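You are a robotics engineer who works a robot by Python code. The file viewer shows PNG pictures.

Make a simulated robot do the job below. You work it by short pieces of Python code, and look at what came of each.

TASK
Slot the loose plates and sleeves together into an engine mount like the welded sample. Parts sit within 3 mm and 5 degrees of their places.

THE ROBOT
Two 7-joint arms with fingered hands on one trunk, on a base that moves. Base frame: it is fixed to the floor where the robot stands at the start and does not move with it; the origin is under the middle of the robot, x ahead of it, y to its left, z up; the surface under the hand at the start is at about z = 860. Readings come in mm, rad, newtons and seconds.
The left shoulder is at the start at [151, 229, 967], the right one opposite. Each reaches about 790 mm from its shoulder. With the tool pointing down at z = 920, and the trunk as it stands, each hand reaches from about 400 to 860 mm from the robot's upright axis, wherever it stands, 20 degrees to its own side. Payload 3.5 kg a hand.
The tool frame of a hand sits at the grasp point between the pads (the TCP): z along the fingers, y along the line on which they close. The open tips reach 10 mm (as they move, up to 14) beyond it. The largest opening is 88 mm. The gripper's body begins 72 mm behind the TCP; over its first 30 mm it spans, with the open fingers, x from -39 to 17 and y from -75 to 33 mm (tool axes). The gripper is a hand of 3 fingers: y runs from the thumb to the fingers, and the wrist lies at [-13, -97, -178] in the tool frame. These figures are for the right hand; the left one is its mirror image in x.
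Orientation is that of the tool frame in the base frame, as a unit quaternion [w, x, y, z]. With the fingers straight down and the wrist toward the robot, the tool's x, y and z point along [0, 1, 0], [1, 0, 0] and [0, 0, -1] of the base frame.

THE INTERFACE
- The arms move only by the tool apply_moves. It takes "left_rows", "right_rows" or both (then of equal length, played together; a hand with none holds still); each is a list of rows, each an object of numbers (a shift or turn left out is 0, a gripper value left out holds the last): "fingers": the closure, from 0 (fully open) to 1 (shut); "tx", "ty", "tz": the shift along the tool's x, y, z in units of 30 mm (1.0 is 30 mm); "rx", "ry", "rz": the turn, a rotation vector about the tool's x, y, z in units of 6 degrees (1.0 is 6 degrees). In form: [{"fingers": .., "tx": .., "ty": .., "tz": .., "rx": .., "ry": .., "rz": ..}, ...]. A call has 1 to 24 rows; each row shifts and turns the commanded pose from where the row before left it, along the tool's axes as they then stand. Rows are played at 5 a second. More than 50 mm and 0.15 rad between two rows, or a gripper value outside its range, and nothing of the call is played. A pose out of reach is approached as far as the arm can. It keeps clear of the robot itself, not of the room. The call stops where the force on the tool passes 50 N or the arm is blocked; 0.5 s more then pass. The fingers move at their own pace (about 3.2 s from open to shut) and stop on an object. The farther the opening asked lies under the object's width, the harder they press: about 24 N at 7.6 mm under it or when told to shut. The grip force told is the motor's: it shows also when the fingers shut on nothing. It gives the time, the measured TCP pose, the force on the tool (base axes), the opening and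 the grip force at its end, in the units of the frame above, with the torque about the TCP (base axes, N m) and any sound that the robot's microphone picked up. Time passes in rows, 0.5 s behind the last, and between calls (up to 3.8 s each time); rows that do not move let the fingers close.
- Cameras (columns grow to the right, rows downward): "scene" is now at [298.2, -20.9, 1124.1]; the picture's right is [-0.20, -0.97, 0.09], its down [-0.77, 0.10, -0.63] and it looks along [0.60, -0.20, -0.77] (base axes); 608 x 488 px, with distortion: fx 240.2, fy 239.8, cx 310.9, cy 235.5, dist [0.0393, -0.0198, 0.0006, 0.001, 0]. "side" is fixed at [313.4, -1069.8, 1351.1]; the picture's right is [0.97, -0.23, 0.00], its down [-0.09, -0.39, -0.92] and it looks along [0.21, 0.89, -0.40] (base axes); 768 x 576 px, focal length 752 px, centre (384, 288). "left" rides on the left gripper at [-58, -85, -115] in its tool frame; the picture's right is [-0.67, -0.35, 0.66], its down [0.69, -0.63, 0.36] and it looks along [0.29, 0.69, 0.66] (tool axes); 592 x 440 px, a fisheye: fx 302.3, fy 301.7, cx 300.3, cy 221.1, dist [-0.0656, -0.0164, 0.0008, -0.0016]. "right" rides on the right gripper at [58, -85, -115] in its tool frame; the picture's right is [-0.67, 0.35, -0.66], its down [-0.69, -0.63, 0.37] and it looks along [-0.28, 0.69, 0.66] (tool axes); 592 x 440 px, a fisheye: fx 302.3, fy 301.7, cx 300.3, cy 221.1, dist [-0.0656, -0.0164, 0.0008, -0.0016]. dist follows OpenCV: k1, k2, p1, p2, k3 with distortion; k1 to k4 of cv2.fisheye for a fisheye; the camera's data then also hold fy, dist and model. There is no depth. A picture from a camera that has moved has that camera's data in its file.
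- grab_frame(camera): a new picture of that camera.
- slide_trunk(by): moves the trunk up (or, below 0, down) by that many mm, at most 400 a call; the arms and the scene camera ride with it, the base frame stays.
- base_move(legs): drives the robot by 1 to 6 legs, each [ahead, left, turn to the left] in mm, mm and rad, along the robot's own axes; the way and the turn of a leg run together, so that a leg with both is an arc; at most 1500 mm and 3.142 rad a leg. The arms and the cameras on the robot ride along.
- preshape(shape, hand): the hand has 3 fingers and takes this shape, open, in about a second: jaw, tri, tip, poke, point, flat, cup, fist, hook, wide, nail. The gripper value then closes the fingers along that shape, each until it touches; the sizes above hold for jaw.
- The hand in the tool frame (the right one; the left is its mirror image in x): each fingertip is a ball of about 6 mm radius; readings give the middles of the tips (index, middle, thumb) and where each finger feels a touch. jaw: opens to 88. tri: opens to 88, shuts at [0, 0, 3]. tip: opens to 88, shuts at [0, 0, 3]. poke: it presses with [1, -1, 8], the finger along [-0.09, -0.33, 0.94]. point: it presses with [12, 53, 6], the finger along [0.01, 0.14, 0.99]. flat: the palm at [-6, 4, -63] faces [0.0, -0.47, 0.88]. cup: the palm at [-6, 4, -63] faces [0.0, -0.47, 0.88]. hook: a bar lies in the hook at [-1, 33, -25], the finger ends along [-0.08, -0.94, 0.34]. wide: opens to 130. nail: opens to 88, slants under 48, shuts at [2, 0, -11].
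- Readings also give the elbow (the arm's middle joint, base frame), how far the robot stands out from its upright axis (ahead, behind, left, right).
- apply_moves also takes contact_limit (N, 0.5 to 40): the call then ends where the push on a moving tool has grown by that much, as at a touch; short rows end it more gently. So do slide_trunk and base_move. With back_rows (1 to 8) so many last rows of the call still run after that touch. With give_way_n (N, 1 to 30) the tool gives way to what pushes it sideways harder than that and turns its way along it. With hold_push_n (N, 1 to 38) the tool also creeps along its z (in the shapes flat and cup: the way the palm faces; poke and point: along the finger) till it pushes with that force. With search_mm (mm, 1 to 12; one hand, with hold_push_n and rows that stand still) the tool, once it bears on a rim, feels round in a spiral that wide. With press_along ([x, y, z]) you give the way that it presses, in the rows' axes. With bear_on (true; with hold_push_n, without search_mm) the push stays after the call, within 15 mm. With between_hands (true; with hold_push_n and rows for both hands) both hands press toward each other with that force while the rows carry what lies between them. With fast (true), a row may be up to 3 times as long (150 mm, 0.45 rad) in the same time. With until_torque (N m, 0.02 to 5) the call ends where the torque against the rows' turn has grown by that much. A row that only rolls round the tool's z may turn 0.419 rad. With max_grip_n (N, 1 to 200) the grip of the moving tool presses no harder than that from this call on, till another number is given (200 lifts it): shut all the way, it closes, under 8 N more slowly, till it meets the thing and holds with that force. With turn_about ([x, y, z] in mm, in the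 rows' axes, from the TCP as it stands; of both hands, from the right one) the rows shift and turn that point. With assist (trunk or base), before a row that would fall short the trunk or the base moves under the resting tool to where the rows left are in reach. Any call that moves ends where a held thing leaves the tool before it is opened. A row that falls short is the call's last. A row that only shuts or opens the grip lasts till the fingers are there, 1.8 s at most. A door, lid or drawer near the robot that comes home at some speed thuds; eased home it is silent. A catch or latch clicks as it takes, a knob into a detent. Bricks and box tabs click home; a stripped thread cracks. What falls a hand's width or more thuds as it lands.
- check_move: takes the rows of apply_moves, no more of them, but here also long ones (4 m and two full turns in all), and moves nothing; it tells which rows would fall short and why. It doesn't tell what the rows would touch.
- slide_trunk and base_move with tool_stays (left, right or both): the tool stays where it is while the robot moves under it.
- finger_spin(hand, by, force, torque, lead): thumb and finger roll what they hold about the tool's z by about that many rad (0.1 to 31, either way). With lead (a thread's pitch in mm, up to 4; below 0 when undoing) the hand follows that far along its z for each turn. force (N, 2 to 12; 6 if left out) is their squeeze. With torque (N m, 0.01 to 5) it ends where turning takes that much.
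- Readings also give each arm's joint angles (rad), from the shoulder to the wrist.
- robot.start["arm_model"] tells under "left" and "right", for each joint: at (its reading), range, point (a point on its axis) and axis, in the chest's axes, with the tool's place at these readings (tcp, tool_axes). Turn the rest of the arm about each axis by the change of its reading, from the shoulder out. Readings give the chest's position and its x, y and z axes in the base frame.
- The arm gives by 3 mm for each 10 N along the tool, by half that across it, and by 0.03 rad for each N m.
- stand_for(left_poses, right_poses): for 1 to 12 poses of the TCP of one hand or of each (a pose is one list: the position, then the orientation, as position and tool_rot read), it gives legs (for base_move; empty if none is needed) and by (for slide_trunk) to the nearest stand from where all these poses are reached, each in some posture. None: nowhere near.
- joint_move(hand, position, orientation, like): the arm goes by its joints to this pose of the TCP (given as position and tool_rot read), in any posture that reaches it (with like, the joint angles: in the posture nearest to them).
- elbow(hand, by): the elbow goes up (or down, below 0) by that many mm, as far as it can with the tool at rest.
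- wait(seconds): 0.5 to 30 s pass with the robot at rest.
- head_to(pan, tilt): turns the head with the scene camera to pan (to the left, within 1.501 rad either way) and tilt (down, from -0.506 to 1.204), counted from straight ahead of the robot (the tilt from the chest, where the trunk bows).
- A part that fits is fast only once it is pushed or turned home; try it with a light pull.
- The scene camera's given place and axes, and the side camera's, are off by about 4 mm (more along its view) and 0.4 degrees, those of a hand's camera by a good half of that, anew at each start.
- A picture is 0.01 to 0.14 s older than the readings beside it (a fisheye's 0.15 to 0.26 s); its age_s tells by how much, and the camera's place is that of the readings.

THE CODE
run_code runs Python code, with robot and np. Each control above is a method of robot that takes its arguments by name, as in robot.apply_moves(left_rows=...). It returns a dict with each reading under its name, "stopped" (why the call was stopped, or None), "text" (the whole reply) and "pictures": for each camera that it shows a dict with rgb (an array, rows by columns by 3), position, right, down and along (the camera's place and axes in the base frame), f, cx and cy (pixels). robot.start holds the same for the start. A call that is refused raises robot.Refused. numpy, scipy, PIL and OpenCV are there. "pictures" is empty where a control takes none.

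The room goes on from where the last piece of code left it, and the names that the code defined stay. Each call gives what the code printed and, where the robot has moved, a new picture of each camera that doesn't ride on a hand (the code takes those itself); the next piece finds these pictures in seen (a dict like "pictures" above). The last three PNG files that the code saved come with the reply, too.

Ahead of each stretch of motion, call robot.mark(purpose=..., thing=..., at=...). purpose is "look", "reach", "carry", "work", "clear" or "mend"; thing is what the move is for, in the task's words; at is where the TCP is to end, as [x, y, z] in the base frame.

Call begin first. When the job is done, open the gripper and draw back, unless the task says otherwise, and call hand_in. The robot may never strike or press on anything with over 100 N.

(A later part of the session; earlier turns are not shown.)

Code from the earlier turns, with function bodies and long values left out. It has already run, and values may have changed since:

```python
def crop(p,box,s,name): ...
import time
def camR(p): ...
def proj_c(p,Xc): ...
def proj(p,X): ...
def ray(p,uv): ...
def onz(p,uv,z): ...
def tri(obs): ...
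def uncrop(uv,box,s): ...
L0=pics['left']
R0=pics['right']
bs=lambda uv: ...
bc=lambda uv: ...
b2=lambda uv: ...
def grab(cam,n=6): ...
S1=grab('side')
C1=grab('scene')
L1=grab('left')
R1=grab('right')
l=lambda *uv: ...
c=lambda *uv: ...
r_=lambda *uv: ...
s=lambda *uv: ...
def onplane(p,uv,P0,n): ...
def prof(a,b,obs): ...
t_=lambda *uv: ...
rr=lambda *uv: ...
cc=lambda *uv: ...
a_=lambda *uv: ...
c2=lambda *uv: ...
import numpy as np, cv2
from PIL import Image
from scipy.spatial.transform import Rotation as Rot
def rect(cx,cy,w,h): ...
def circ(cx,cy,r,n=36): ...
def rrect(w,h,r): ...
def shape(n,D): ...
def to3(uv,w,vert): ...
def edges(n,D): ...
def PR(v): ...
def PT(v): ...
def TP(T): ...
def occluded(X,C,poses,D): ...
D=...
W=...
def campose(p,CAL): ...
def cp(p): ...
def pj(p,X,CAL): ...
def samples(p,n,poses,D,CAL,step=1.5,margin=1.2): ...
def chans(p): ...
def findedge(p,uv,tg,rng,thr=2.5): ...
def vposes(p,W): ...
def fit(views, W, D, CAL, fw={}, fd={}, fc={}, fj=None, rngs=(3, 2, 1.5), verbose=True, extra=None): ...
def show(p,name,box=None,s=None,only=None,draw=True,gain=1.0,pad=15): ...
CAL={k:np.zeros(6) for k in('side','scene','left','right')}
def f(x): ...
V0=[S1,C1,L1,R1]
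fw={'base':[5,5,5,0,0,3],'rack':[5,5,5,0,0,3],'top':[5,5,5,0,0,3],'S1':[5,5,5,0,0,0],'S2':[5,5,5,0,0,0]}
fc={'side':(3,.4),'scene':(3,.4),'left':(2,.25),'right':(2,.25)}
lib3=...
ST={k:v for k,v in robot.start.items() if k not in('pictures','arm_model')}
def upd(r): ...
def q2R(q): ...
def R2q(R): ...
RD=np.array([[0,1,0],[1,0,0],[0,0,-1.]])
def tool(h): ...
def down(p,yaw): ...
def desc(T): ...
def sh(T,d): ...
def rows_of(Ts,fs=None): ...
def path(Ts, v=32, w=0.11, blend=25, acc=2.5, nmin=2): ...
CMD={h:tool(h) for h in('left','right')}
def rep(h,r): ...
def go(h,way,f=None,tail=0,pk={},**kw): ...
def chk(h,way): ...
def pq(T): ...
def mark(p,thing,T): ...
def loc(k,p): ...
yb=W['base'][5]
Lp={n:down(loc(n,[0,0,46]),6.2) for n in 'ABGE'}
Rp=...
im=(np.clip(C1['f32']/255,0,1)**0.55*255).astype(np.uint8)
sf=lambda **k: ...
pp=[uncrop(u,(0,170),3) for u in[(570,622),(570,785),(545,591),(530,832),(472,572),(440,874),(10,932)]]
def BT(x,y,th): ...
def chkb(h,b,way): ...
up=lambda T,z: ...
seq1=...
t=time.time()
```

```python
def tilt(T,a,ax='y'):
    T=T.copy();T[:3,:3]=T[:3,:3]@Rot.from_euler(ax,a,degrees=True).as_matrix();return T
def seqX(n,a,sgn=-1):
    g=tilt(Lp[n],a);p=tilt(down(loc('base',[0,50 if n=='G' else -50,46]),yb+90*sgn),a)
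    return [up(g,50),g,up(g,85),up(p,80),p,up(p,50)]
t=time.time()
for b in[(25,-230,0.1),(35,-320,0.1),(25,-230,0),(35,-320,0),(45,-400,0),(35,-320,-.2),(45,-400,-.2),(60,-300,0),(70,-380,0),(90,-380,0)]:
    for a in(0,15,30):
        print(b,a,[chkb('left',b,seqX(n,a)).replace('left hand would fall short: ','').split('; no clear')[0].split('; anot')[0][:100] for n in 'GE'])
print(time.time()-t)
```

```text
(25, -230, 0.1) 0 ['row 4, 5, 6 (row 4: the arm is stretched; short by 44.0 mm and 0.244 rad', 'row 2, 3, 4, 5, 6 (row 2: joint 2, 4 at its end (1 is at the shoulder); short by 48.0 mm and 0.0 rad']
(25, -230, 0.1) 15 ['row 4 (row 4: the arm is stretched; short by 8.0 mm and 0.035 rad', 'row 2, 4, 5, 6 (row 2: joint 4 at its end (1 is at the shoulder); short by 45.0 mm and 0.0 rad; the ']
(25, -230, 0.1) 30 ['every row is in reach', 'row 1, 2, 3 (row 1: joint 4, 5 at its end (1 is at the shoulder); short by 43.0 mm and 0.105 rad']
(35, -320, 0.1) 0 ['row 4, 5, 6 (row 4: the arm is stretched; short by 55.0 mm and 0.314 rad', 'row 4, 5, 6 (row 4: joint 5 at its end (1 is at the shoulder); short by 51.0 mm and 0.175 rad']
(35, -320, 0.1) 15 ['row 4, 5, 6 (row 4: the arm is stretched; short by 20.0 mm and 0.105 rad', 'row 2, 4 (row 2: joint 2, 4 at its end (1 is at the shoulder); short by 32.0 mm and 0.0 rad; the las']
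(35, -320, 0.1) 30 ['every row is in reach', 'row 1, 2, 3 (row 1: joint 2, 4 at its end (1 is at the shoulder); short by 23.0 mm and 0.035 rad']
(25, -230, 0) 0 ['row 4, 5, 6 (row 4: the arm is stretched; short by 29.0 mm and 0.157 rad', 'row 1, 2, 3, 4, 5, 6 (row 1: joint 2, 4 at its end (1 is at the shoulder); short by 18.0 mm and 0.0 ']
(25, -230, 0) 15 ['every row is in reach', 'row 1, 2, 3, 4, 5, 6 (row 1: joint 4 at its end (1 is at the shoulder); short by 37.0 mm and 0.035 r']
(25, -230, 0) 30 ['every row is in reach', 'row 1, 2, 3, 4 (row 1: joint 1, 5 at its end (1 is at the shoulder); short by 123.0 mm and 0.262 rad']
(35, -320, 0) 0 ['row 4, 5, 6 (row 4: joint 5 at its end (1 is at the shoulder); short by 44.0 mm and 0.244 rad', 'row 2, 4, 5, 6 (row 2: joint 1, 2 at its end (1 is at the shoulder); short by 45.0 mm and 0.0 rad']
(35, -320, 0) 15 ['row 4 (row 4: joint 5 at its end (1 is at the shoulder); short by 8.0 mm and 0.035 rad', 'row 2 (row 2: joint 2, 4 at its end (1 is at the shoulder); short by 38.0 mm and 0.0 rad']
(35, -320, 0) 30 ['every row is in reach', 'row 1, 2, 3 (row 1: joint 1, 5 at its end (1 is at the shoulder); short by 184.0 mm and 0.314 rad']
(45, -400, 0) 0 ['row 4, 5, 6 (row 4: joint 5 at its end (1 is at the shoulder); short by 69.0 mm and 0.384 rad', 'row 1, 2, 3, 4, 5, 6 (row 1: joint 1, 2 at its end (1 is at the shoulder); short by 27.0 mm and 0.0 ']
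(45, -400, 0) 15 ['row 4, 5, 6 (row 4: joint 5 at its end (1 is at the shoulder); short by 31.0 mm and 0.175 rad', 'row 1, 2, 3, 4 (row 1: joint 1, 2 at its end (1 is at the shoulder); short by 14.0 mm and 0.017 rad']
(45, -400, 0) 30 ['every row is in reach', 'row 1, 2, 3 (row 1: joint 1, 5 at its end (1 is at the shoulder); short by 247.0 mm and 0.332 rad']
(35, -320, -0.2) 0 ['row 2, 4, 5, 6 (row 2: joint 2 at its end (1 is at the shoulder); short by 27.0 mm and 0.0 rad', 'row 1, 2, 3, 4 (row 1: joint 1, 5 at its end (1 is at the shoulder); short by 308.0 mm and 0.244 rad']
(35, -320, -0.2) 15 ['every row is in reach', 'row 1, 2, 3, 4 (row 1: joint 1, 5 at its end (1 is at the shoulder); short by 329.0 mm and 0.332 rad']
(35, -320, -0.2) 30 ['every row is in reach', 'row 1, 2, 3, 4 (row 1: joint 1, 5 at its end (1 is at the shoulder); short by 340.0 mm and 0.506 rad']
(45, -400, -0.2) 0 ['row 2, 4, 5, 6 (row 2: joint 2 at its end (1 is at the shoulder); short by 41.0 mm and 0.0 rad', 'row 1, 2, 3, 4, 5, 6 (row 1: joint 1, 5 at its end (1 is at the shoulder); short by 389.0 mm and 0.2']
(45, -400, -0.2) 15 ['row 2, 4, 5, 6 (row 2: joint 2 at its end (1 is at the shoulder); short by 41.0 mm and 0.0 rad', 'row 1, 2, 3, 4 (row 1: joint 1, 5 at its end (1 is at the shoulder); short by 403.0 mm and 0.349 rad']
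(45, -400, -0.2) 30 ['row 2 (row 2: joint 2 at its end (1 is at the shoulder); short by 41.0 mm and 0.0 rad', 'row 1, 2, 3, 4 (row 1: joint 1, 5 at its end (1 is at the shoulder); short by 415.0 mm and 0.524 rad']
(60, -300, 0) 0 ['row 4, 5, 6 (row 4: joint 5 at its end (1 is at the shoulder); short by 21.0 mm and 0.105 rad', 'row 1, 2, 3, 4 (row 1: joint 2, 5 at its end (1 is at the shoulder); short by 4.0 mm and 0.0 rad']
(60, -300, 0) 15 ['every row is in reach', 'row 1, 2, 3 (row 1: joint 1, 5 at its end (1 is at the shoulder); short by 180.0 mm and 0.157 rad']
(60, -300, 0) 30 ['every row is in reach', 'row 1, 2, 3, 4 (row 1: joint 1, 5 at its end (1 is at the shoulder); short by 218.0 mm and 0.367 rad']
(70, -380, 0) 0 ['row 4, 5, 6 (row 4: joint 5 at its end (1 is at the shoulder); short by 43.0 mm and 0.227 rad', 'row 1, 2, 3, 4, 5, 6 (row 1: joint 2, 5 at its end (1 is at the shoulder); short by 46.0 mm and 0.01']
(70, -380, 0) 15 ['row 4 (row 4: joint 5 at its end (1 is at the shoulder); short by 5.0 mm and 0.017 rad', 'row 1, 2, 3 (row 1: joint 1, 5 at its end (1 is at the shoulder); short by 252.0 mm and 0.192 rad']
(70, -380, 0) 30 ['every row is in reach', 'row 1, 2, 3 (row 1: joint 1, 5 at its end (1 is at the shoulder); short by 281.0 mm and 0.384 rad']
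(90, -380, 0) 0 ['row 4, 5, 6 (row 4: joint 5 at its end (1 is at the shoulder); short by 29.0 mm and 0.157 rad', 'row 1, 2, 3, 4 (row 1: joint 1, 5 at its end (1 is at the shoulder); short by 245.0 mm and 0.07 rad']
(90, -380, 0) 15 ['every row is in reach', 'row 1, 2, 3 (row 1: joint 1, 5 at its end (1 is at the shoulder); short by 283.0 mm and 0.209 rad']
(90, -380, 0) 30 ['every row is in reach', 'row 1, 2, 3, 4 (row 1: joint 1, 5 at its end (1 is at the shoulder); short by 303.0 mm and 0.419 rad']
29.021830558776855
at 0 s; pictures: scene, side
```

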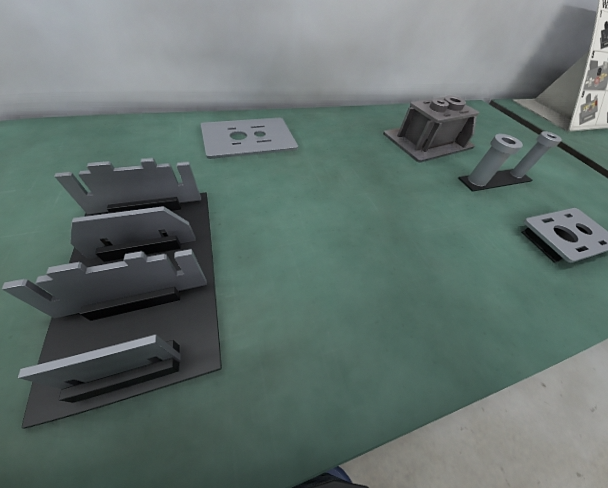

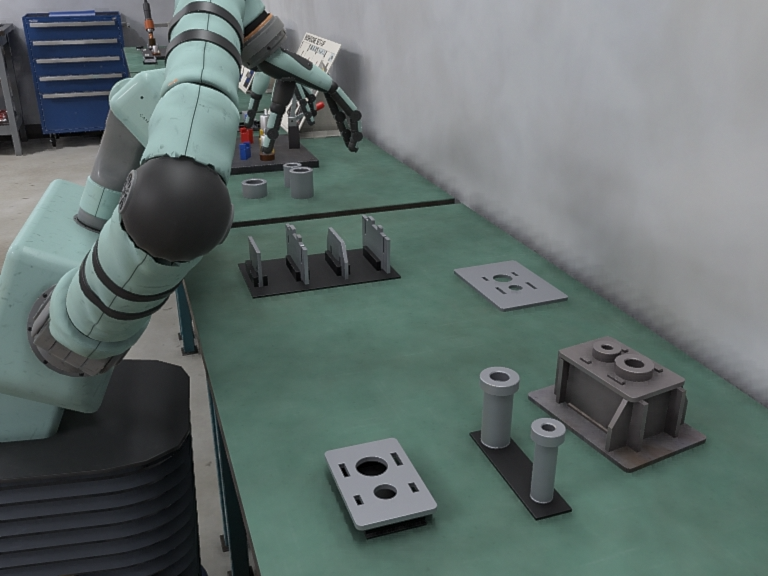

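```python
lib4=r'''
AM={h:{k:np.array(v,float) for k,v in m.items()} for h,m in robot.start['arm_model'].items()}
def rod(a,t):
    K=np.array([[0,-a[2],a[1]],[a[2],0,-a[0]],[-a[1],a[0],0]]);return np.eye(3)+np.sin(t)*K+(1-np.cos(t))*K@K
def fk(h,q):
    m=AM[h];R=np.eye(3);p=np.zeros(3);P=[];A=[]
    for i in range(7):
        a=m['axis'][i]/np.linalg.norm(m['axis'][i]);c=m['point'][i];P.append(R@c+p);A.append(R@a)
        Ri=rod(a,q[i]-m['at'][i]);p=p+R@(c-Ri@c);R=R@Ri
    T=np.eye(4);T[:3,3]=R@m['tcp']+p;T[:3,:3]=R@m['tool_axes'].T
    P=np.array(P);A=np.array(A)
    return T,np.vstack([np.cross(A,T[:3,3]-P).T/300,A.T]),P
CH0=np.eye(4);CH0[:3,:3]=np.array(robot.start['chest axes']).T;CH0[:3,3]=robot.start['chest position']
def ik(h,Tc,q,n=40,gain=0.02):
    lo,hi=AM[h]['range'].T;q=np.array(q,float)
    for i in range(n):
        T,J,P=fk(h,q);e=np.r_[(Tc[:3,3]-T[:3,3])/300,Rot.from_matrix(Tc[:3,:3]@T[:3,:3].T).as_rotvec()]
        g=np.clip(1/(q-lo+.05)**2-1/(hi-q+.05)**2,-8,8)*gain*(i<n-4)
        Ji=J.T@np.linalg.inv(J@J.T+1e-3*np.eye(6));dq=Ji@e+(np.eye(7)-np.linalg.pinv(J)@J)@g
        q=np.clip(q+dq/max(1,np.abs(dq).max()/.15),lo,hi)
    T,J,P=fk(h,q);e=np.r_[(Tc[:3,3]-T[:3,3])/300,Rot.from_matrix(Tc[:3,:3]@T[:3,:3].T).as_rotvec()]
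    return q,np.linalg.norm(e)*300,np.minimum(q-lo,hi-q),np.linalg.svd(J)[1][-1],P
def sols(h,Tc,n=25,seed=0):
    rs=np.random.RandomState(seed);lo,hi=AM[h]['range'].T;o=[]
    for i in range(n):
        q,e,m,s,P=ik(h,Tc,lo+(hi-lo)*rs.rand(7),n=90)
        if e<1 and not any(np.abs(q-a[0]).max()<.5 for a in o): o.append((q,m.min(),s,(CH0@np.r_[P[3],1])[:3]))
    return sorted(o,key=lambda a:-a[1])
'''
exec(lib4)
print(desc(CH0@fk('left',ST['left_joint angles'])[0]))
b=(45,-280,0.0);Ci=np.linalg.inv(BT(*b)@CH0)
for k,T in list(Lp.items())+[(k+'_t',tilt(Lp[k],20)) for k in('G','E','pG2','pE2')]:
    print(k)
    for s_ in sols('left',Ci@T): print('    ',s_[0],round(s_[1],2),round(s_[2],2),s_[3].round())
```

```text
[ 418.44  152.28 1114.59   -0.13   -0.2     0.11]
A
     [ 0.04  1.79  0.79  1.94  2.   -1.6   1.13] 0.57 0.35 [ 185.  530. 1005.]
     [2.29 0.06 1.56 2.05 1.13 2.17 0.94] 0.46 0.46 [ 434.  131. 1026.]
     [ 2.29  0.06  1.55  2.05 -0.5  -2.17 -0.69] 0.46 0.51 [ 434.  131. 1025.]
     [ 1.27  2.12 -0.64  2.02 -1.78  1.25 -2.85] 0.15 0.22 [ 161.  508. 1072.]
     [-0.08  1.81  0.89  1.94 -2.07  1.57 -2.95] 0.05 0.36 [ 182.  529. 1011.]
B
     [-0.34  1.44  1.45  2.37  2.26 -1.96  1.36] 0.15 0.38 [ 95. 541. 945.]
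     [ 2.46  0.12  1.47  2.46 -0.74 -2.27 -1.1 ] 0.06 0.51 [ 415.  136. 1083.]
     [2.47 0.12 1.48 2.46 0.76 2.26 0.4 ] 0.06 0.46 [ 414.  135. 1085.]
     [-0.59  1.45  1.61  2.37 -2.06  1.79 -2.99] 0.02 0.46 [ 74. 537. 972.]
     [ 1.88  2.55 -1.1   2.44 -1.67  1.3  -2.93] 0.01 0.36 [  21.  483. 1052.]
G
     [-0.14  1.59  1.11  2.18  2.08 -1.83  1.28] 0.33 0.41 [144. 542. 962.]
     [ 2.38  0.06  1.56  2.28 -0.59 -2.21 -0.9 ] 0.23 0.54 [ 424.  125. 1051.]
     [2.38 0.06 1.56 2.28 0.98 2.2  0.68] 0.23 0.46 [ 424.  124. 1052.]
     [ 1.63  2.33 -0.98  2.27 -1.72  1.2  -2.83] 0.18 0.33 [  90.  499. 1076.]
     [-0.47  1.63  1.35  2.18 -2.11  1.67 -2.94] 0.06 0.45 [128. 538. 990.]
E
pA
     [ 1.73  0.94 -0.56  1.22  1.51 -1.96  1.22] 0.91 0.32 [425. 375. 948.]
     [1.8  0.15 0.75 1.22 1.85 2.18 2.13] 0.55 0.3 [452. 183. 901.]
     [ 1.69  0.34  0.41  1.22  0.69 -2.32  0.83] 0.55 0.32 [453. 238. 884.]
     [ 1.9   0.06  0.97  1.23 -0.05 -2.05  0.32] 0.46 0.35 [448. 154. 921.]
     [ 2.32  1.15 -1.75  1.24 -1.94  1.29 -2.74] 0.27 0.28 [ 388.  387. 1074.]
pA2
     [ 1.92  0.93 -0.62  1.07  1.6  -2.03  1.19] 0.83 0.27 [429. 358. 994.]
     [1.98 0.2  0.81 1.08 1.73 2.21 2.1 ] 0.61 0.26 [456. 184. 960.]
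     [ 1.91  0.29  0.61  1.07  0.44 -2.31  0.7 ] 0.55 0.29 [459. 210. 948.]
     [ 2.09  0.12  1.07  1.08 -0.19 -2.05  0.32] 0.52 0.3 [449. 156. 983.]
     [ 2.39  1.11 -1.69  1.09 -1.94  1.45 -2.91] 0.09 0.26 [ 388.  371. 1093.]
pG
pG2
pE
     [ 2.17  0.49  1.52  0.26  0.23 -2.37 -0.62] 0.23 0.02 [ 450.  264. 1023.]
     [ 2.25  0.72 -2.23  0.26 -2.55 -1.98 -0.77] 0.22 0.02 [ 446.  279. 1033.]
     [2.17 0.49 1.54 0.26 1.57 2.36 0.74] 0.22 0.02 [ 450.  265. 1023.]
     [ 2.16  0.74 -1.45  0.25 -1.49  2.05  1.12] 0.22 0.02 [ 447.  282. 1026.]
     [ 2.05  0.64 -0.14  0.25  1.91 -2.3  -0.47] 0.21 0.02 [ 450.  277. 1017.]
pE2
pB
     [ 1.73  1.16 -0.74  1.55  1.72 -1.94  1.44] 0.93 0.4 [392. 423. 969.]
     [ 2.3   1.31 -1.63  1.56 -2.1   1.41 -2.6 ] 0.4 0.35 [ 359.  425. 1071.]
     [ 1.79 -0.02  0.85  1.55  0.19 -2.38  0.47] 0.38 0.45 [437. 138. 884.]
     [ 1.8  -0.03  0.86  1.55  1.55  2.37  1.83] 0.37 0.32 [437. 136. 886.]
     [ 2.14 -0.19  1.4   1.56 -0.5  -1.88 -0.07] 0.21 0.41 [416.  75. 962.]
     [1.52 0.54 0.12 1.53 2.2  2.73 2.23] 0.13 0.3 [437. 301. 855.]
G_t
     [-0.12  1.75  1.04  2.28  1.99 -2.02  1.41] 0.23 0.36 [ 170.  533. 1000.]
     [ 1.25  2.3  -0.56  2.35 -2.03  1.41 -2.75] 0.16 0.22 [ 121.  488. 1105.]
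     [ 2.02 -0.11  1.2   2.39 -0.4  -2.3  -0.82] 0.12 0.47 [429. 100. 938.]
     [ 2.02 -0.11  1.2   2.39  1.05  2.3   0.64] 0.12 0.37 [429. 100. 938.]
E_t
pG2_t
     [ 2.18  1.17 -1.2   0.75 -1.61  1.85  1.21] 0.71 0.15 [ 389.  396. 1057.]
     [ 1.95  0.99 -0.35  0.74  2.25 -2.25 -0.48] 0.61 0.18 [ 418.  374. 1012.]
     [2.44 0.48 1.89 0.75 1.03 2.39 0.2 ] 0.48 0.17 [ 427.  244. 1093.]
     [ 2.44  0.48  1.87  0.75 -0.27 -2.4  -1.13] 0.46 0.19 [ 428.  243. 1091.]
     [1.97 0.69 0.48 0.74 2.39 2.86 0.37] 0.0 0.14 [445. 314. 998.]
pE2_t
     [ 2.2   1.04 -1.18  0.85 -1.61  1.7   1.48] 0.77 0.19 [ 410.  362. 1058.]
     [ 1.97  0.84 -0.4   0.84  2.13 -2.1  -0.38] 0.73 0.22 [ 437.  335. 1006.]
     [2.43 0.25 1.77 0.85 1.23 2.35 0.36] 0.52 0.19 [ 429.  175. 1078.]
     [ 2.42  0.24  1.74  0.85 -0.13 -2.37 -1.02] 0.5 0.22 [ 430.  175. 1075.]
     [2.   0.45 0.55 0.84 2.33 2.75 0.58] 0.12 0.17 [457. 247. 988.]
at 0 s; pictures: none, as the robot has not moved
```

```python
for b in[(45,-280,0),(50,-270,0),(50,-290,0)]:
    print(b,chkb('left',b,[CMD['left']]+seq1+[up(Lp['pB'],50)]+seqX('G',22)))
for b in[(-60,-280,0),(-90,-280,0),(-120,-280,0)]:
    print(b,chkb('left',b,seqX('E',20)[:3]))
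b=(45,80,0.1);Ci=np.linalg.inv(BT(*b)@CH0)
for k,T in list(Rp.items()):
    print(k)
    for s_ in sols('right',Ci@T): print('    ',s_[0],round(s_[1],2),round(s_[2],2),s_[3].round())
```

```text
(45, -280, 0) left hand would fall short: row 1 (row 1: joint 1, 5 at its end (1 is at the shoulder); short by 140.0 mm and 0.0 rad; another posture of the arm reaches the last pose; with assist the robot looks for a place from which the rows are in reach)
(50, -270, 0) left hand would fall short: row 1 (row 1: joint 1, 5 at its end (1 is at the shoulder); short by 150.0 mm and 0.0 rad; another posture of the arm reaches the last pose; with assist the robot looks for a place from which the rows are in reach)
(50, -290, 0) left hand would fall short: row 1 (row 1: joint 1, 5 at its end (1 is at the shoulder); short by 160.0 mm and 0.0 rad; another posture of the arm reaches the last pose; with assist the robot looks for a place from which the rows are in reach)
(-60, -280, 0) every row is in reach
(-90, -280, 0) every row is in reach
(-120, -280, 0) every row is in reach
top
     [-0.45  1.16  1.46  1.81 -2.08  1.89  2.32] 0.68 0.44 [  23. -522.  898.]
     [-0.37  1.15  1.45  1.81  2.27 -1.98  0.44] 0.59 0.45 [  33. -523.  885.]
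     [2.41 0.9  1.64 1.84 0.83 2.25 0.14] 0.56 0.47 [ 389. -365. 1097.]
     [ 2.41  0.9   1.64  1.84 -0.71 -2.24 -1.39] 0.55 0.46 [ 389. -365. 1098.]
S1
     [-0.02  1.6   1.04  1.59  2.12 -1.86  0.71] 0.75 0.36 [ 156. -541.  960.]
     [ 2.32  0.58  1.57  1.68 -0.53 -2.21 -0.82] 0.64 0.44 [ 433. -278. 1072.]
     [2.35 0.58 1.59 1.68 1.06 2.17 0.78] 0.62 0.45 [ 430. -276. 1078.]
     [ 1.48  2.28 -1.02  1.66 -1.43  1.21  2.8 ] 0.2 0.3 [ 113. -502. 1079.]
S2
     [ 0.47  1.58  0.76  1.15  2.04 -2.02  0.41] 0.82 0.21 [ 199. -536.  949.]
     [2.26 0.92 1.6  1.21 1.17 2.14 0.92] 0.71 0.33 [ 400. -377. 1063.]
     [-0.19  1.73  1.05  1.11 -1.95  1.69  2.37] 0.63 0.23 [ 166. -534.  997.]
     [ 2.19  0.92  1.55  1.21 -0.35 -2.23 -0.66] 0.63 0.33 [ 403. -380. 1049.]
     [ 1.28  2.15 -0.95  1.19 -1.26  1.31  2.37] 0.41 0.2 [ 152. -509. 1071.]
     [1.15 1.24 0.89 1.18 2.43 2.84 1.31] 0.02 0.28 [ 302. -496.  903.]
pT
     [ 1.88  0.96 -0.81  1.42  1.72 -1.92  1.36] 0.94 0.38 [ 428. -364.  982.]
     [ 1.81 -0.05  0.66  1.42  0.43 -2.46  0.66] 0.36 0.4 [ 434. -124.  892.]
     [ 2.38  1.1  -1.68  1.43 -1.96  1.35 -2.68] 0.33 0.32 [ 391. -368. 1090.]
     [1.68 0.24 0.25 1.41 2.   2.66 2.08] 0.2 0.24 [ 449. -204.  875.]
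     [ 2.13 -0.26  1.26  1.43 -0.35 -2.    0.08] 0.14 0.39 [404. -56. 957.]
pS
     [ 2.14  0.87 -0.86  1.17  1.86 -2.06  1.34] 0.8 0.31 [ 432. -322. 1045.]
     [ 2.15 -0.04  0.88  1.17  0.14 -2.4   0.59] 0.36 0.33 [ 429. -103.  989.]
     [ 2.15 -0.04  0.89  1.17  1.46  2.39  1.92] 0.36 0.26 [ 429. -102.  990.]
     [1.94 0.38 0.08 1.16 2.14 2.73 2.16] 0.13 0.22 [ 459. -216.  966.]
     [ 2.5   0.98 -1.59  1.18 -1.96  1.58 -2.91] 0.1 0.28 [ 392. -331. 1120.]
pS2
     [ 2.27  0.91 -1.17  0.83 -1.76  1.75  2.18] 0.7 0.19 [ 420. -323. 1073.]
     [ 2.06  0.71 -0.39  0.82  2.03 -2.19  0.36] 0.68 0.21 [ 446. -291. 1022.]
     [2.46 0.13 1.65 0.84 1.27 2.35 1.09] 0.51 0.19 [ 419. -139. 1077.]
     [ 2.49  0.13  1.74  0.84 -0.26 -2.29 -0.37] 0.48 0.22 [ 415. -138. 1085.]
at 0 s; pictures: scene, side
```

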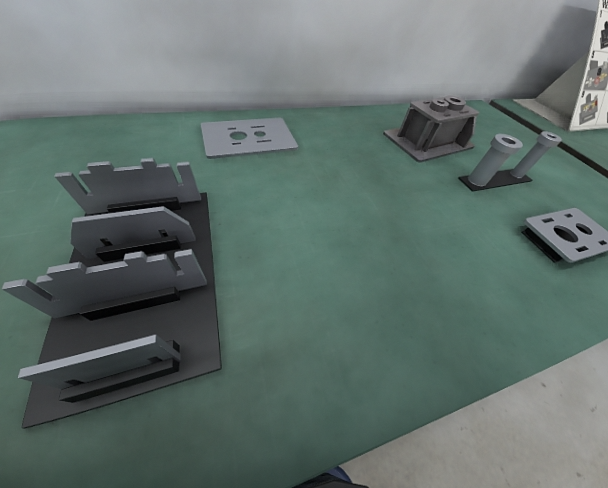

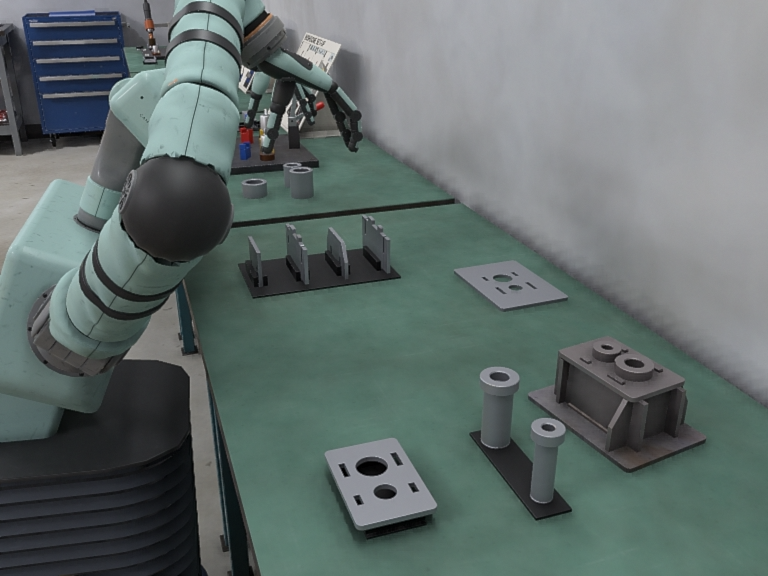

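```python
gA=down(loc('A',[0,-1,40]),6.2)
mark('reach','first side plate',gA)
r=go('left',[up(gA,75),up(gA,48)],f=0.6,pk=dict(blend=40))
print(r['text'])
def snap(cams,objs,n=4):
    o=[]
    for c_ in cams:
        q=grab(c_,n);q['objs']=dict(objs);q['ST']=dict(ST);o.append(q)
    return o
ALL={k:k for k in W}
L2,=snap(['left'],{k:k for k in('base','A','B','G','E','rack')})
show(L2,'a.png',box=(0,0,592,440),s=2)
```

```text
t 3.1 stop None | tool [569.8  127.8  959.2    0.17   0.15   6.32] cmd [572.54 126.54 959.61   0.     0.     6.2 ] | F [0.0, 0.3, 0.4] M [-0.01, 0.02, 0.02] gap 34.2 grip 0.0
time_s: 3.1
left_position: [569.8, 127.8, 959.2]
left_tool_rot: [-0.002, 0.667, 0.745, 0.0]
left_wrist_force: [0.0, 0.3, 0.4]
left_ft_torque: [-0.01, 0.02, 0.02]
left_finger_gap: 34.2
left_grip_force: 0.0
left_shape: jaw
left_fingertips: [[-4.6, 23.2, 2.6], [8.8, 23.7, 3.8], [-0.2, -24.1, 3.5]]
left_joint angles: [2.3, 1.197, -1.253, 1.962, 2.091, -1.993, 2.033]
left_elbow: [377.9, 395.9, 1078.6]
right_position: [425.4, -192.5, 1148.7]
right_tool_rot: [-0.002, 0.707, 0.707, -0.001]
right_wrist_force: [-1.2, 0.5, 0.0]
right_ft_torque: [0.04, 0.01, 0.01]
right_finger_gap: 87.8
right_grip_force: 0.0
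right_shape: jaw
right_fingertips: [[6.1, 48.9, 2.1], [-8.8, 49.8, 3.0], [0.0, -49.3, 1.5]]
right_joint angles: [2.878, 1.407, -1.258, 1.829, -2.199, 2.491, -3.016]
right_elbow: [275.0, -429.3, 1156.0]
left joints allow a turn about the tool's z of: [1.92, -1.222]
trunk travel left (down, up): [-52.0, 402.0]
robot x, y, heading: [0.7, -0.8, 0.003]
stands out: [623.0, 247.0, 456.0, 498.0]
chest position: [98.8, 0.3, 947.5]
chest axes: [[0.9091, 0.0001, -0.4165], [0.0, 1.0, 0.0002], [0.4165, -0.0002, 0.9091]]
head pan, tilt: [-0.227, 0.471]
at 3 s; pictures: scene, side, a.png
```

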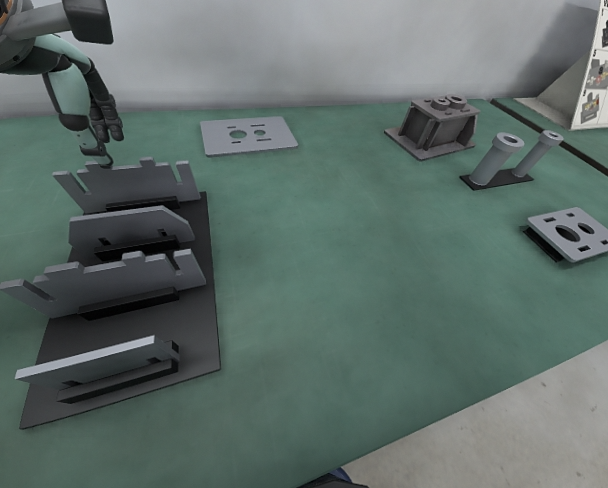

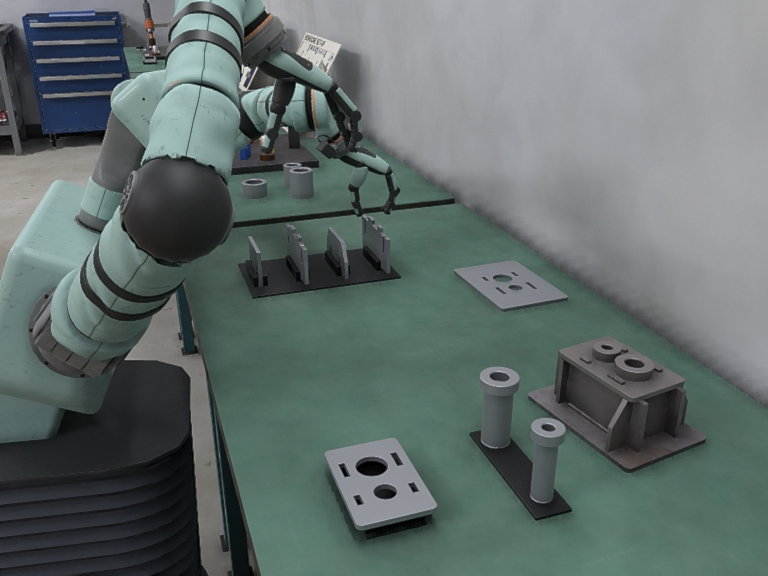

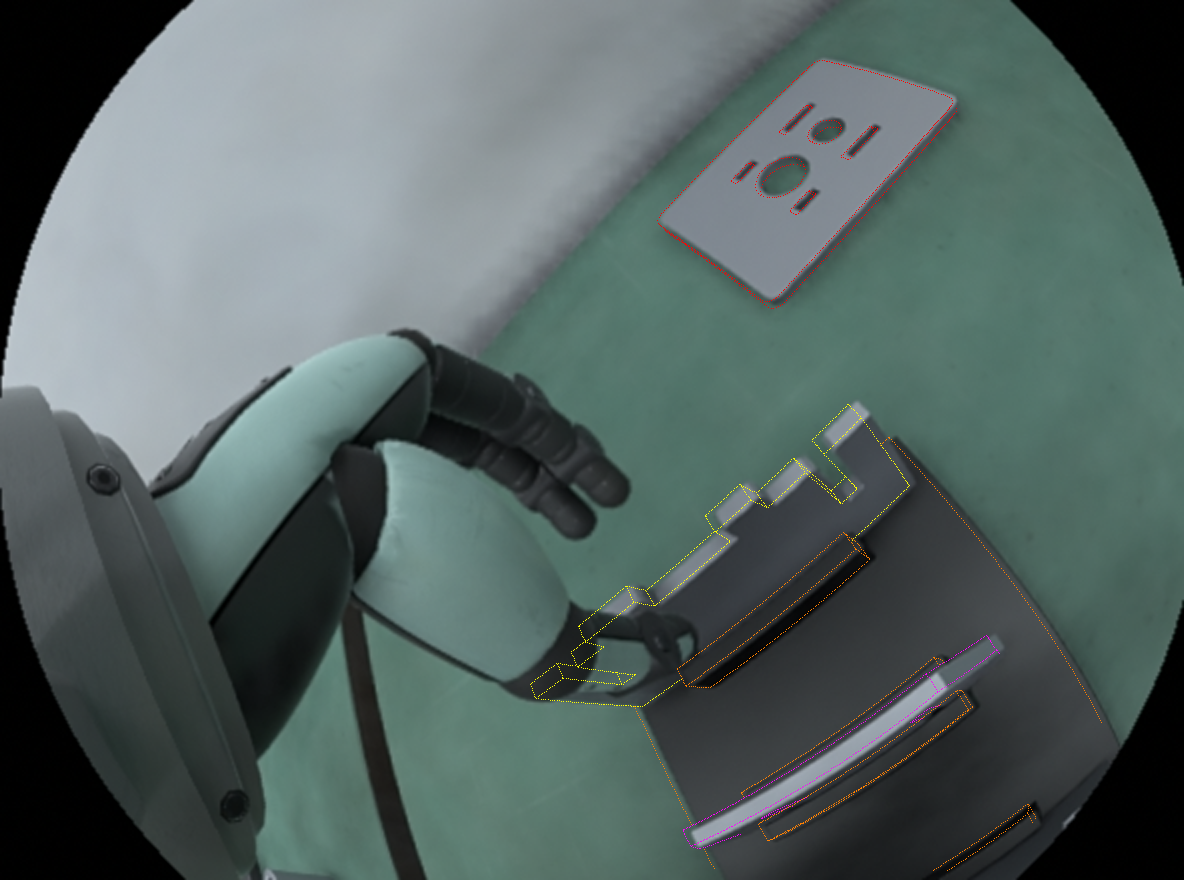

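```python
def camT(p):
    T=np.eye(4);T[:3,:3]=camR(p).T;T[:3,3]=p['position'];return T
def tool_st(st,h):
    T=np.eye(4);T[:3,:3]=q2R(st[h+'_tool_rot']);T[:3,3]=st[h+'_position'];return T
np.set_printoptions(precision=3)
print(r['pictures'].keys())
for p,st,h in[(L0,robot.start,'left'),(R0,robot.start,'right'),(L2,ST,'left')]+[(r['pictures'][h],ST,h) for h in('left','right') if h in r['pictures']]:
    M=np.linalg.inv(tool_st(st,h))@camT(p);print(h,p['position'],M[:3,3],M[:3,:3].T.ravel())
np.set_printoptions(precision=2)
def setmask(p,polys,s=2,box=(0,0)):
    m=np.zeros(p['rgb'].shape[:2],np.uint8)
    for a in polys: cv2.fillPoly(m,[np.round(uncrop(a,box,s)).astype(np.int32)],1)
    if p['cam'] in('left','right'):
        yy,xx=np.mgrid[:440,:592];m[np.hypot(xx-p['cx'],yy-p['cy'])>292]=1
    p['mask']=m
setmask(L2,[[(0,370),(400,310),(540,370),(645,490),(600,550),(590,595),(700,610),(712,660),(650,705),(520,712),(270,700),(270,880),(0,880)]])
fd={k:.5 for k in D if k not in('bh','bc','bt1','bt2','mw','ml','cnc')}
fit(V0+[L2],W,D,CAL,fw,fd,fc,fj={'left':(.3,.05),'right':(.3,.05),'scene':(.3,.05)},rngs=(4,3,2,1.5,1.2))
print(L1['dj'],L2['dj'])
box,s_=show(L2,'a.png',box=(240,180,520,440),s=4)
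im=np.array(Image.open('a.png'));T=tool('left')
for tp in ST['left_fingertips']:
    X=(T@np.r_[tp,1])[:3];q=(pj(L2,X,CAL)[0]-box[:2]+.5)*s_-.5
    cv2.circle(im,tuple(int(v) for v in q),int(6*302/np.linalg.norm(X-L2['position'])*s_),(255,0,0),1)
Image.fromarray(im).save('a.png')
```

```text
dict_keys([])
left [ 338.8   94.2 1226. ] [ -58.181  -83.956 -114.537] [-0.67  -0.349  0.656  0.685 -0.631  0.364  0.287  0.693  0.662]
right [ 340.9 -133.8 1264.7] [  58.7    -85.027 -115.46 ] [-0.67   0.347 -0.656 -0.685 -0.629  0.368 -0.284  0.696  0.659]
left [ 492.5   58.7 1074.5] [ -59.822  -84.748 -115.253] [-0.671 -0.348  0.655  0.685 -0.63   0.366  0.285  0.695  0.661]
 | side: base 394/0.11 A 155/0.17 B 148/0.17 G 105/0.15 E 104/0.14 rack 541/0.23 top 507/0.08 S1 210/0.14 S2 193/0.12 | scene: base 373/0.13 A 390/0.14 B 494/0.14 G 252/0.12 E 288/0.10 rack 1333/0.19 top 340/0.14 S1 169/0.13 S2 173/0.16 | left: base 393/0.10 A 253/0.14 B 261/0.13 G 169/0.21 E 125/0.05 rack 957/0.26 | right: base 368/0.08 A 186/0.13 B 106/0.13 G 113/0.16 E 6/0.26 rack 461/0.24 top 303/0.12 S2 144/0.23 | left: base 581/0.11 A 345/0.12 G 302/0.09 rack 790/0.17
base [765.04 -17.31 867.99   0.     0.     8.01] +- [1.02 1.08 1.02 0.11]
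rack [470.31 114.71 866.08   0.     0.     5.96] +- [1.01 0.97 1.   0.09]
top [ 441.59 -480.38  877.59    0.      0.      5.97] +- [1.13 1.03 1.   0.11]
S1 [ 586.53 -425.    936.95    0.      0.      0.  ] +- [1.1  1.04 1.  ]
S2 [ 596.99 -524.43  936.91    0.      0.      0.  ] +- [1.18 1.08 1.  ]
A [574.4  125.72 871.55   0.    -0.33   5.93] +- [1.03 0.99 1.01 0.11 0.1 ]
B [435.3  111.26 871.26   0.    -0.13   5.97] +- [1.01 0.96 1.01 0.11 0.1 ]
G [505.03 118.57 865.3    0.    -0.29   5.89] +- [1.02 0.97 1.01 0.12 0.1 ]
E [365.66 104.14 864.94   0.    -0.04   5.95] +- [1.01 0.98 1.03 0.16 0.11]
t=5.97(0.02) H=59.52(0.17) bw=120.86(0.17) bl=169.58(0.21) cr=6.35(0.27) y1=20.06(0.10) r1=16.04(0.06) y2=-21.90(0.10) r2=11.05(0.06) sx=27.98(0.06) bs1=27.91(0.29) bl1=16.86(0.41) bs2=-24.01(0.29) bl2=29.20(0.41) sw=5.67(0.18) tw=79.92(0.14) tl=120.12(0.17) ts1=23.01(0.08) ts2=-24.95(0.08) tsw=6.12(0.14) tl1=21.91(0.31) tl2=13.96(0.30) L=135.33(0.16) ny=49.82(0.07) nw=6.73(0.17) nd=30.47(0.17) th=9.09(0.06) nc=0.10(0.14) tc=0.77(0.11) tt1=22.00(0.18) tt2=14.12(0.17) cnw=6.72(0.18) cnd=30.33(0.26) El=81.70(0.19) Gl=113.91(0.21) Gt=79.97(0.17) Gh=30.03(0.30) R1=15.97(0.07) R2=10.93(0.06) Ri1=9.95(0.12) Ri2=6.02(0.10) Rc1=20.99(0.10) Rc2=15.99(0.08) SL=69.67(0.17) Sh=10.74(0.11) kl=248.11(0.25) kw=149.23(0.16) kp=70.01(0.07) kg=7.59(0.03) kt=8.05(0.04) kb=79.00(0.15) kh=16.83(0.08)
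side [-2.49 -1.77 -2.88  0.19 -0.07 -0.11] +- [1.82 1.11 1.39 0.03 0.08 0.05]
scene [-1.02  2.46 -1.51 -0.09 -0.37  0.16] +- [1.02 1.   1.   0.06 0.08 0.09]
left [-0.72  0.16  4.32 -0.43 -0.49  0.03] +- [0.99 0.99 0.98 0.07 0.06 0.08]
right [ 2.59  0.19  0.44  0.23 -0.02 -0.07] +- [1.04 1.   1.   0.08 0.08 0.08]
[ 0.1  -0.31 -0.86  0.03 -0.08  0.03] [-0.11  0.31  0.96 -0.04  0.06 -0.02]
at 3 s; pictures: a.png
```

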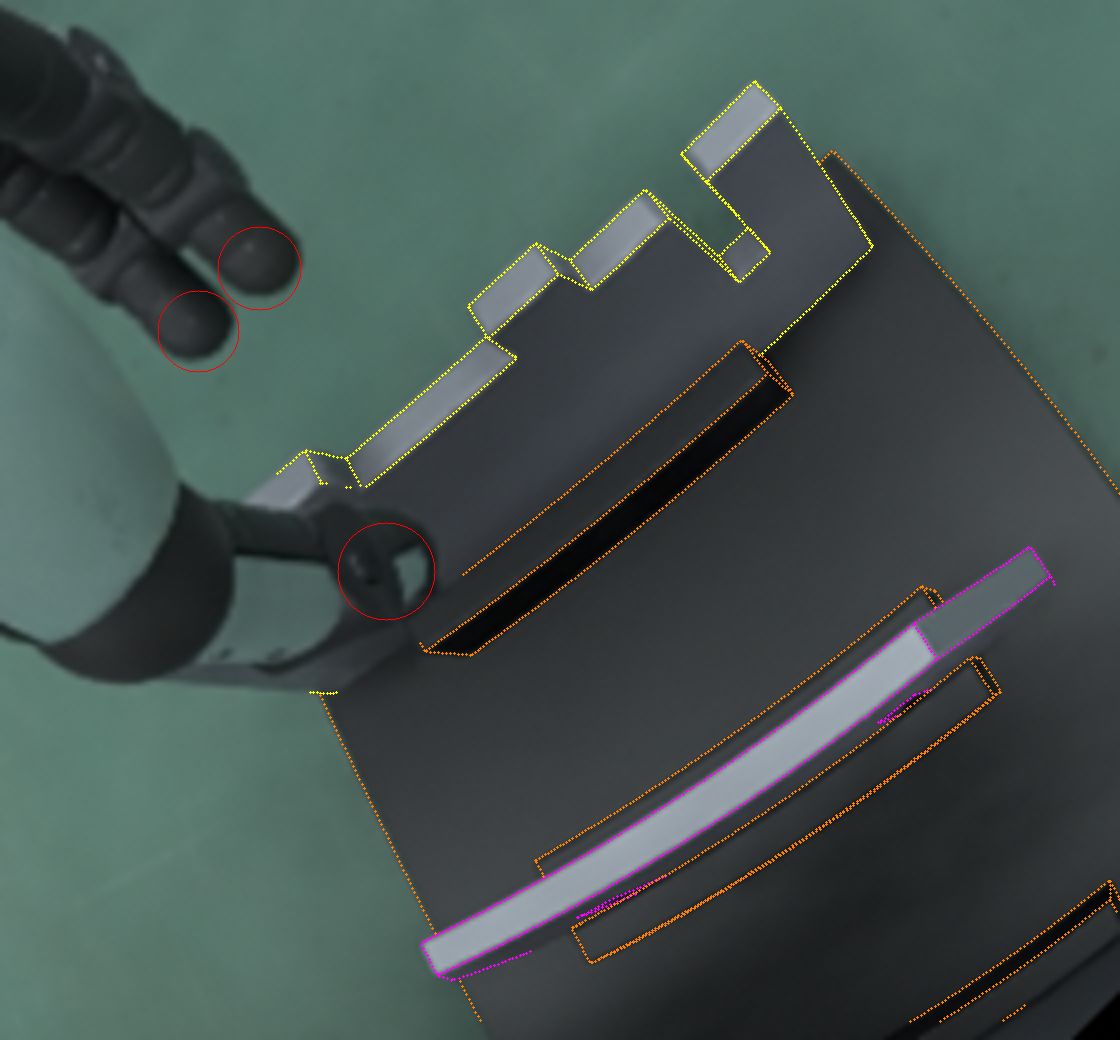

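```python
S2_,C2=snap(['side','scene'],ALL)
def showtips(p,h,name,box=None,s=None,T=None,tips=None,draw=True,gain=1.3):
    T=tool(h) if T is None else T;tips=ST[h+'_fingertips'] if tips is None else tips
    box,s_=show(p,name,box=box,s=s,draw=draw,gain=gain);im=np.array(Image.open(name));C,R=campose(p,CAL)
    for tp in tips:
        X=(T@np.r_[tp,1])[:3];d=X-C;d/=np.linalg.norm(d);a=np.cross(d,[0,0,1.]);a/=np.linalg.norm(a);b=np.cross(d,a)
        an=np.linspace(0,6.28,24)[:,None]
        for q in (pj(p,X+6*(a*np.cos(an)+b*np.sin(an)),CAL)-box[:2]+.5)*s_-.5: cv2.circle(im,tuple(int(round(v)) for v in q),1,(255,0,0),-1)
    Image.fromarray(im).save(name)
showtips(S2_,'left','a.png',(325,160,425,280),9)
showtips(C2,'left','b.png',(40,80,210,220),7)
showtips(L1,'left','c.png',(230,180,400,400),5,T=tool_st(robot.start,'left'),tips=robot.start['left_fingertips'],draw=False)
print(C2['position'],grab('left',1)['position'],grab('right',1)['position'])
```

```text
[ 299.8  -21.  1122.2] [ 492.5   58.7 1074.5] [ 340.8 -133.7 1264.5]
at 3 s; pictures: a.png, b.png, c.png
```

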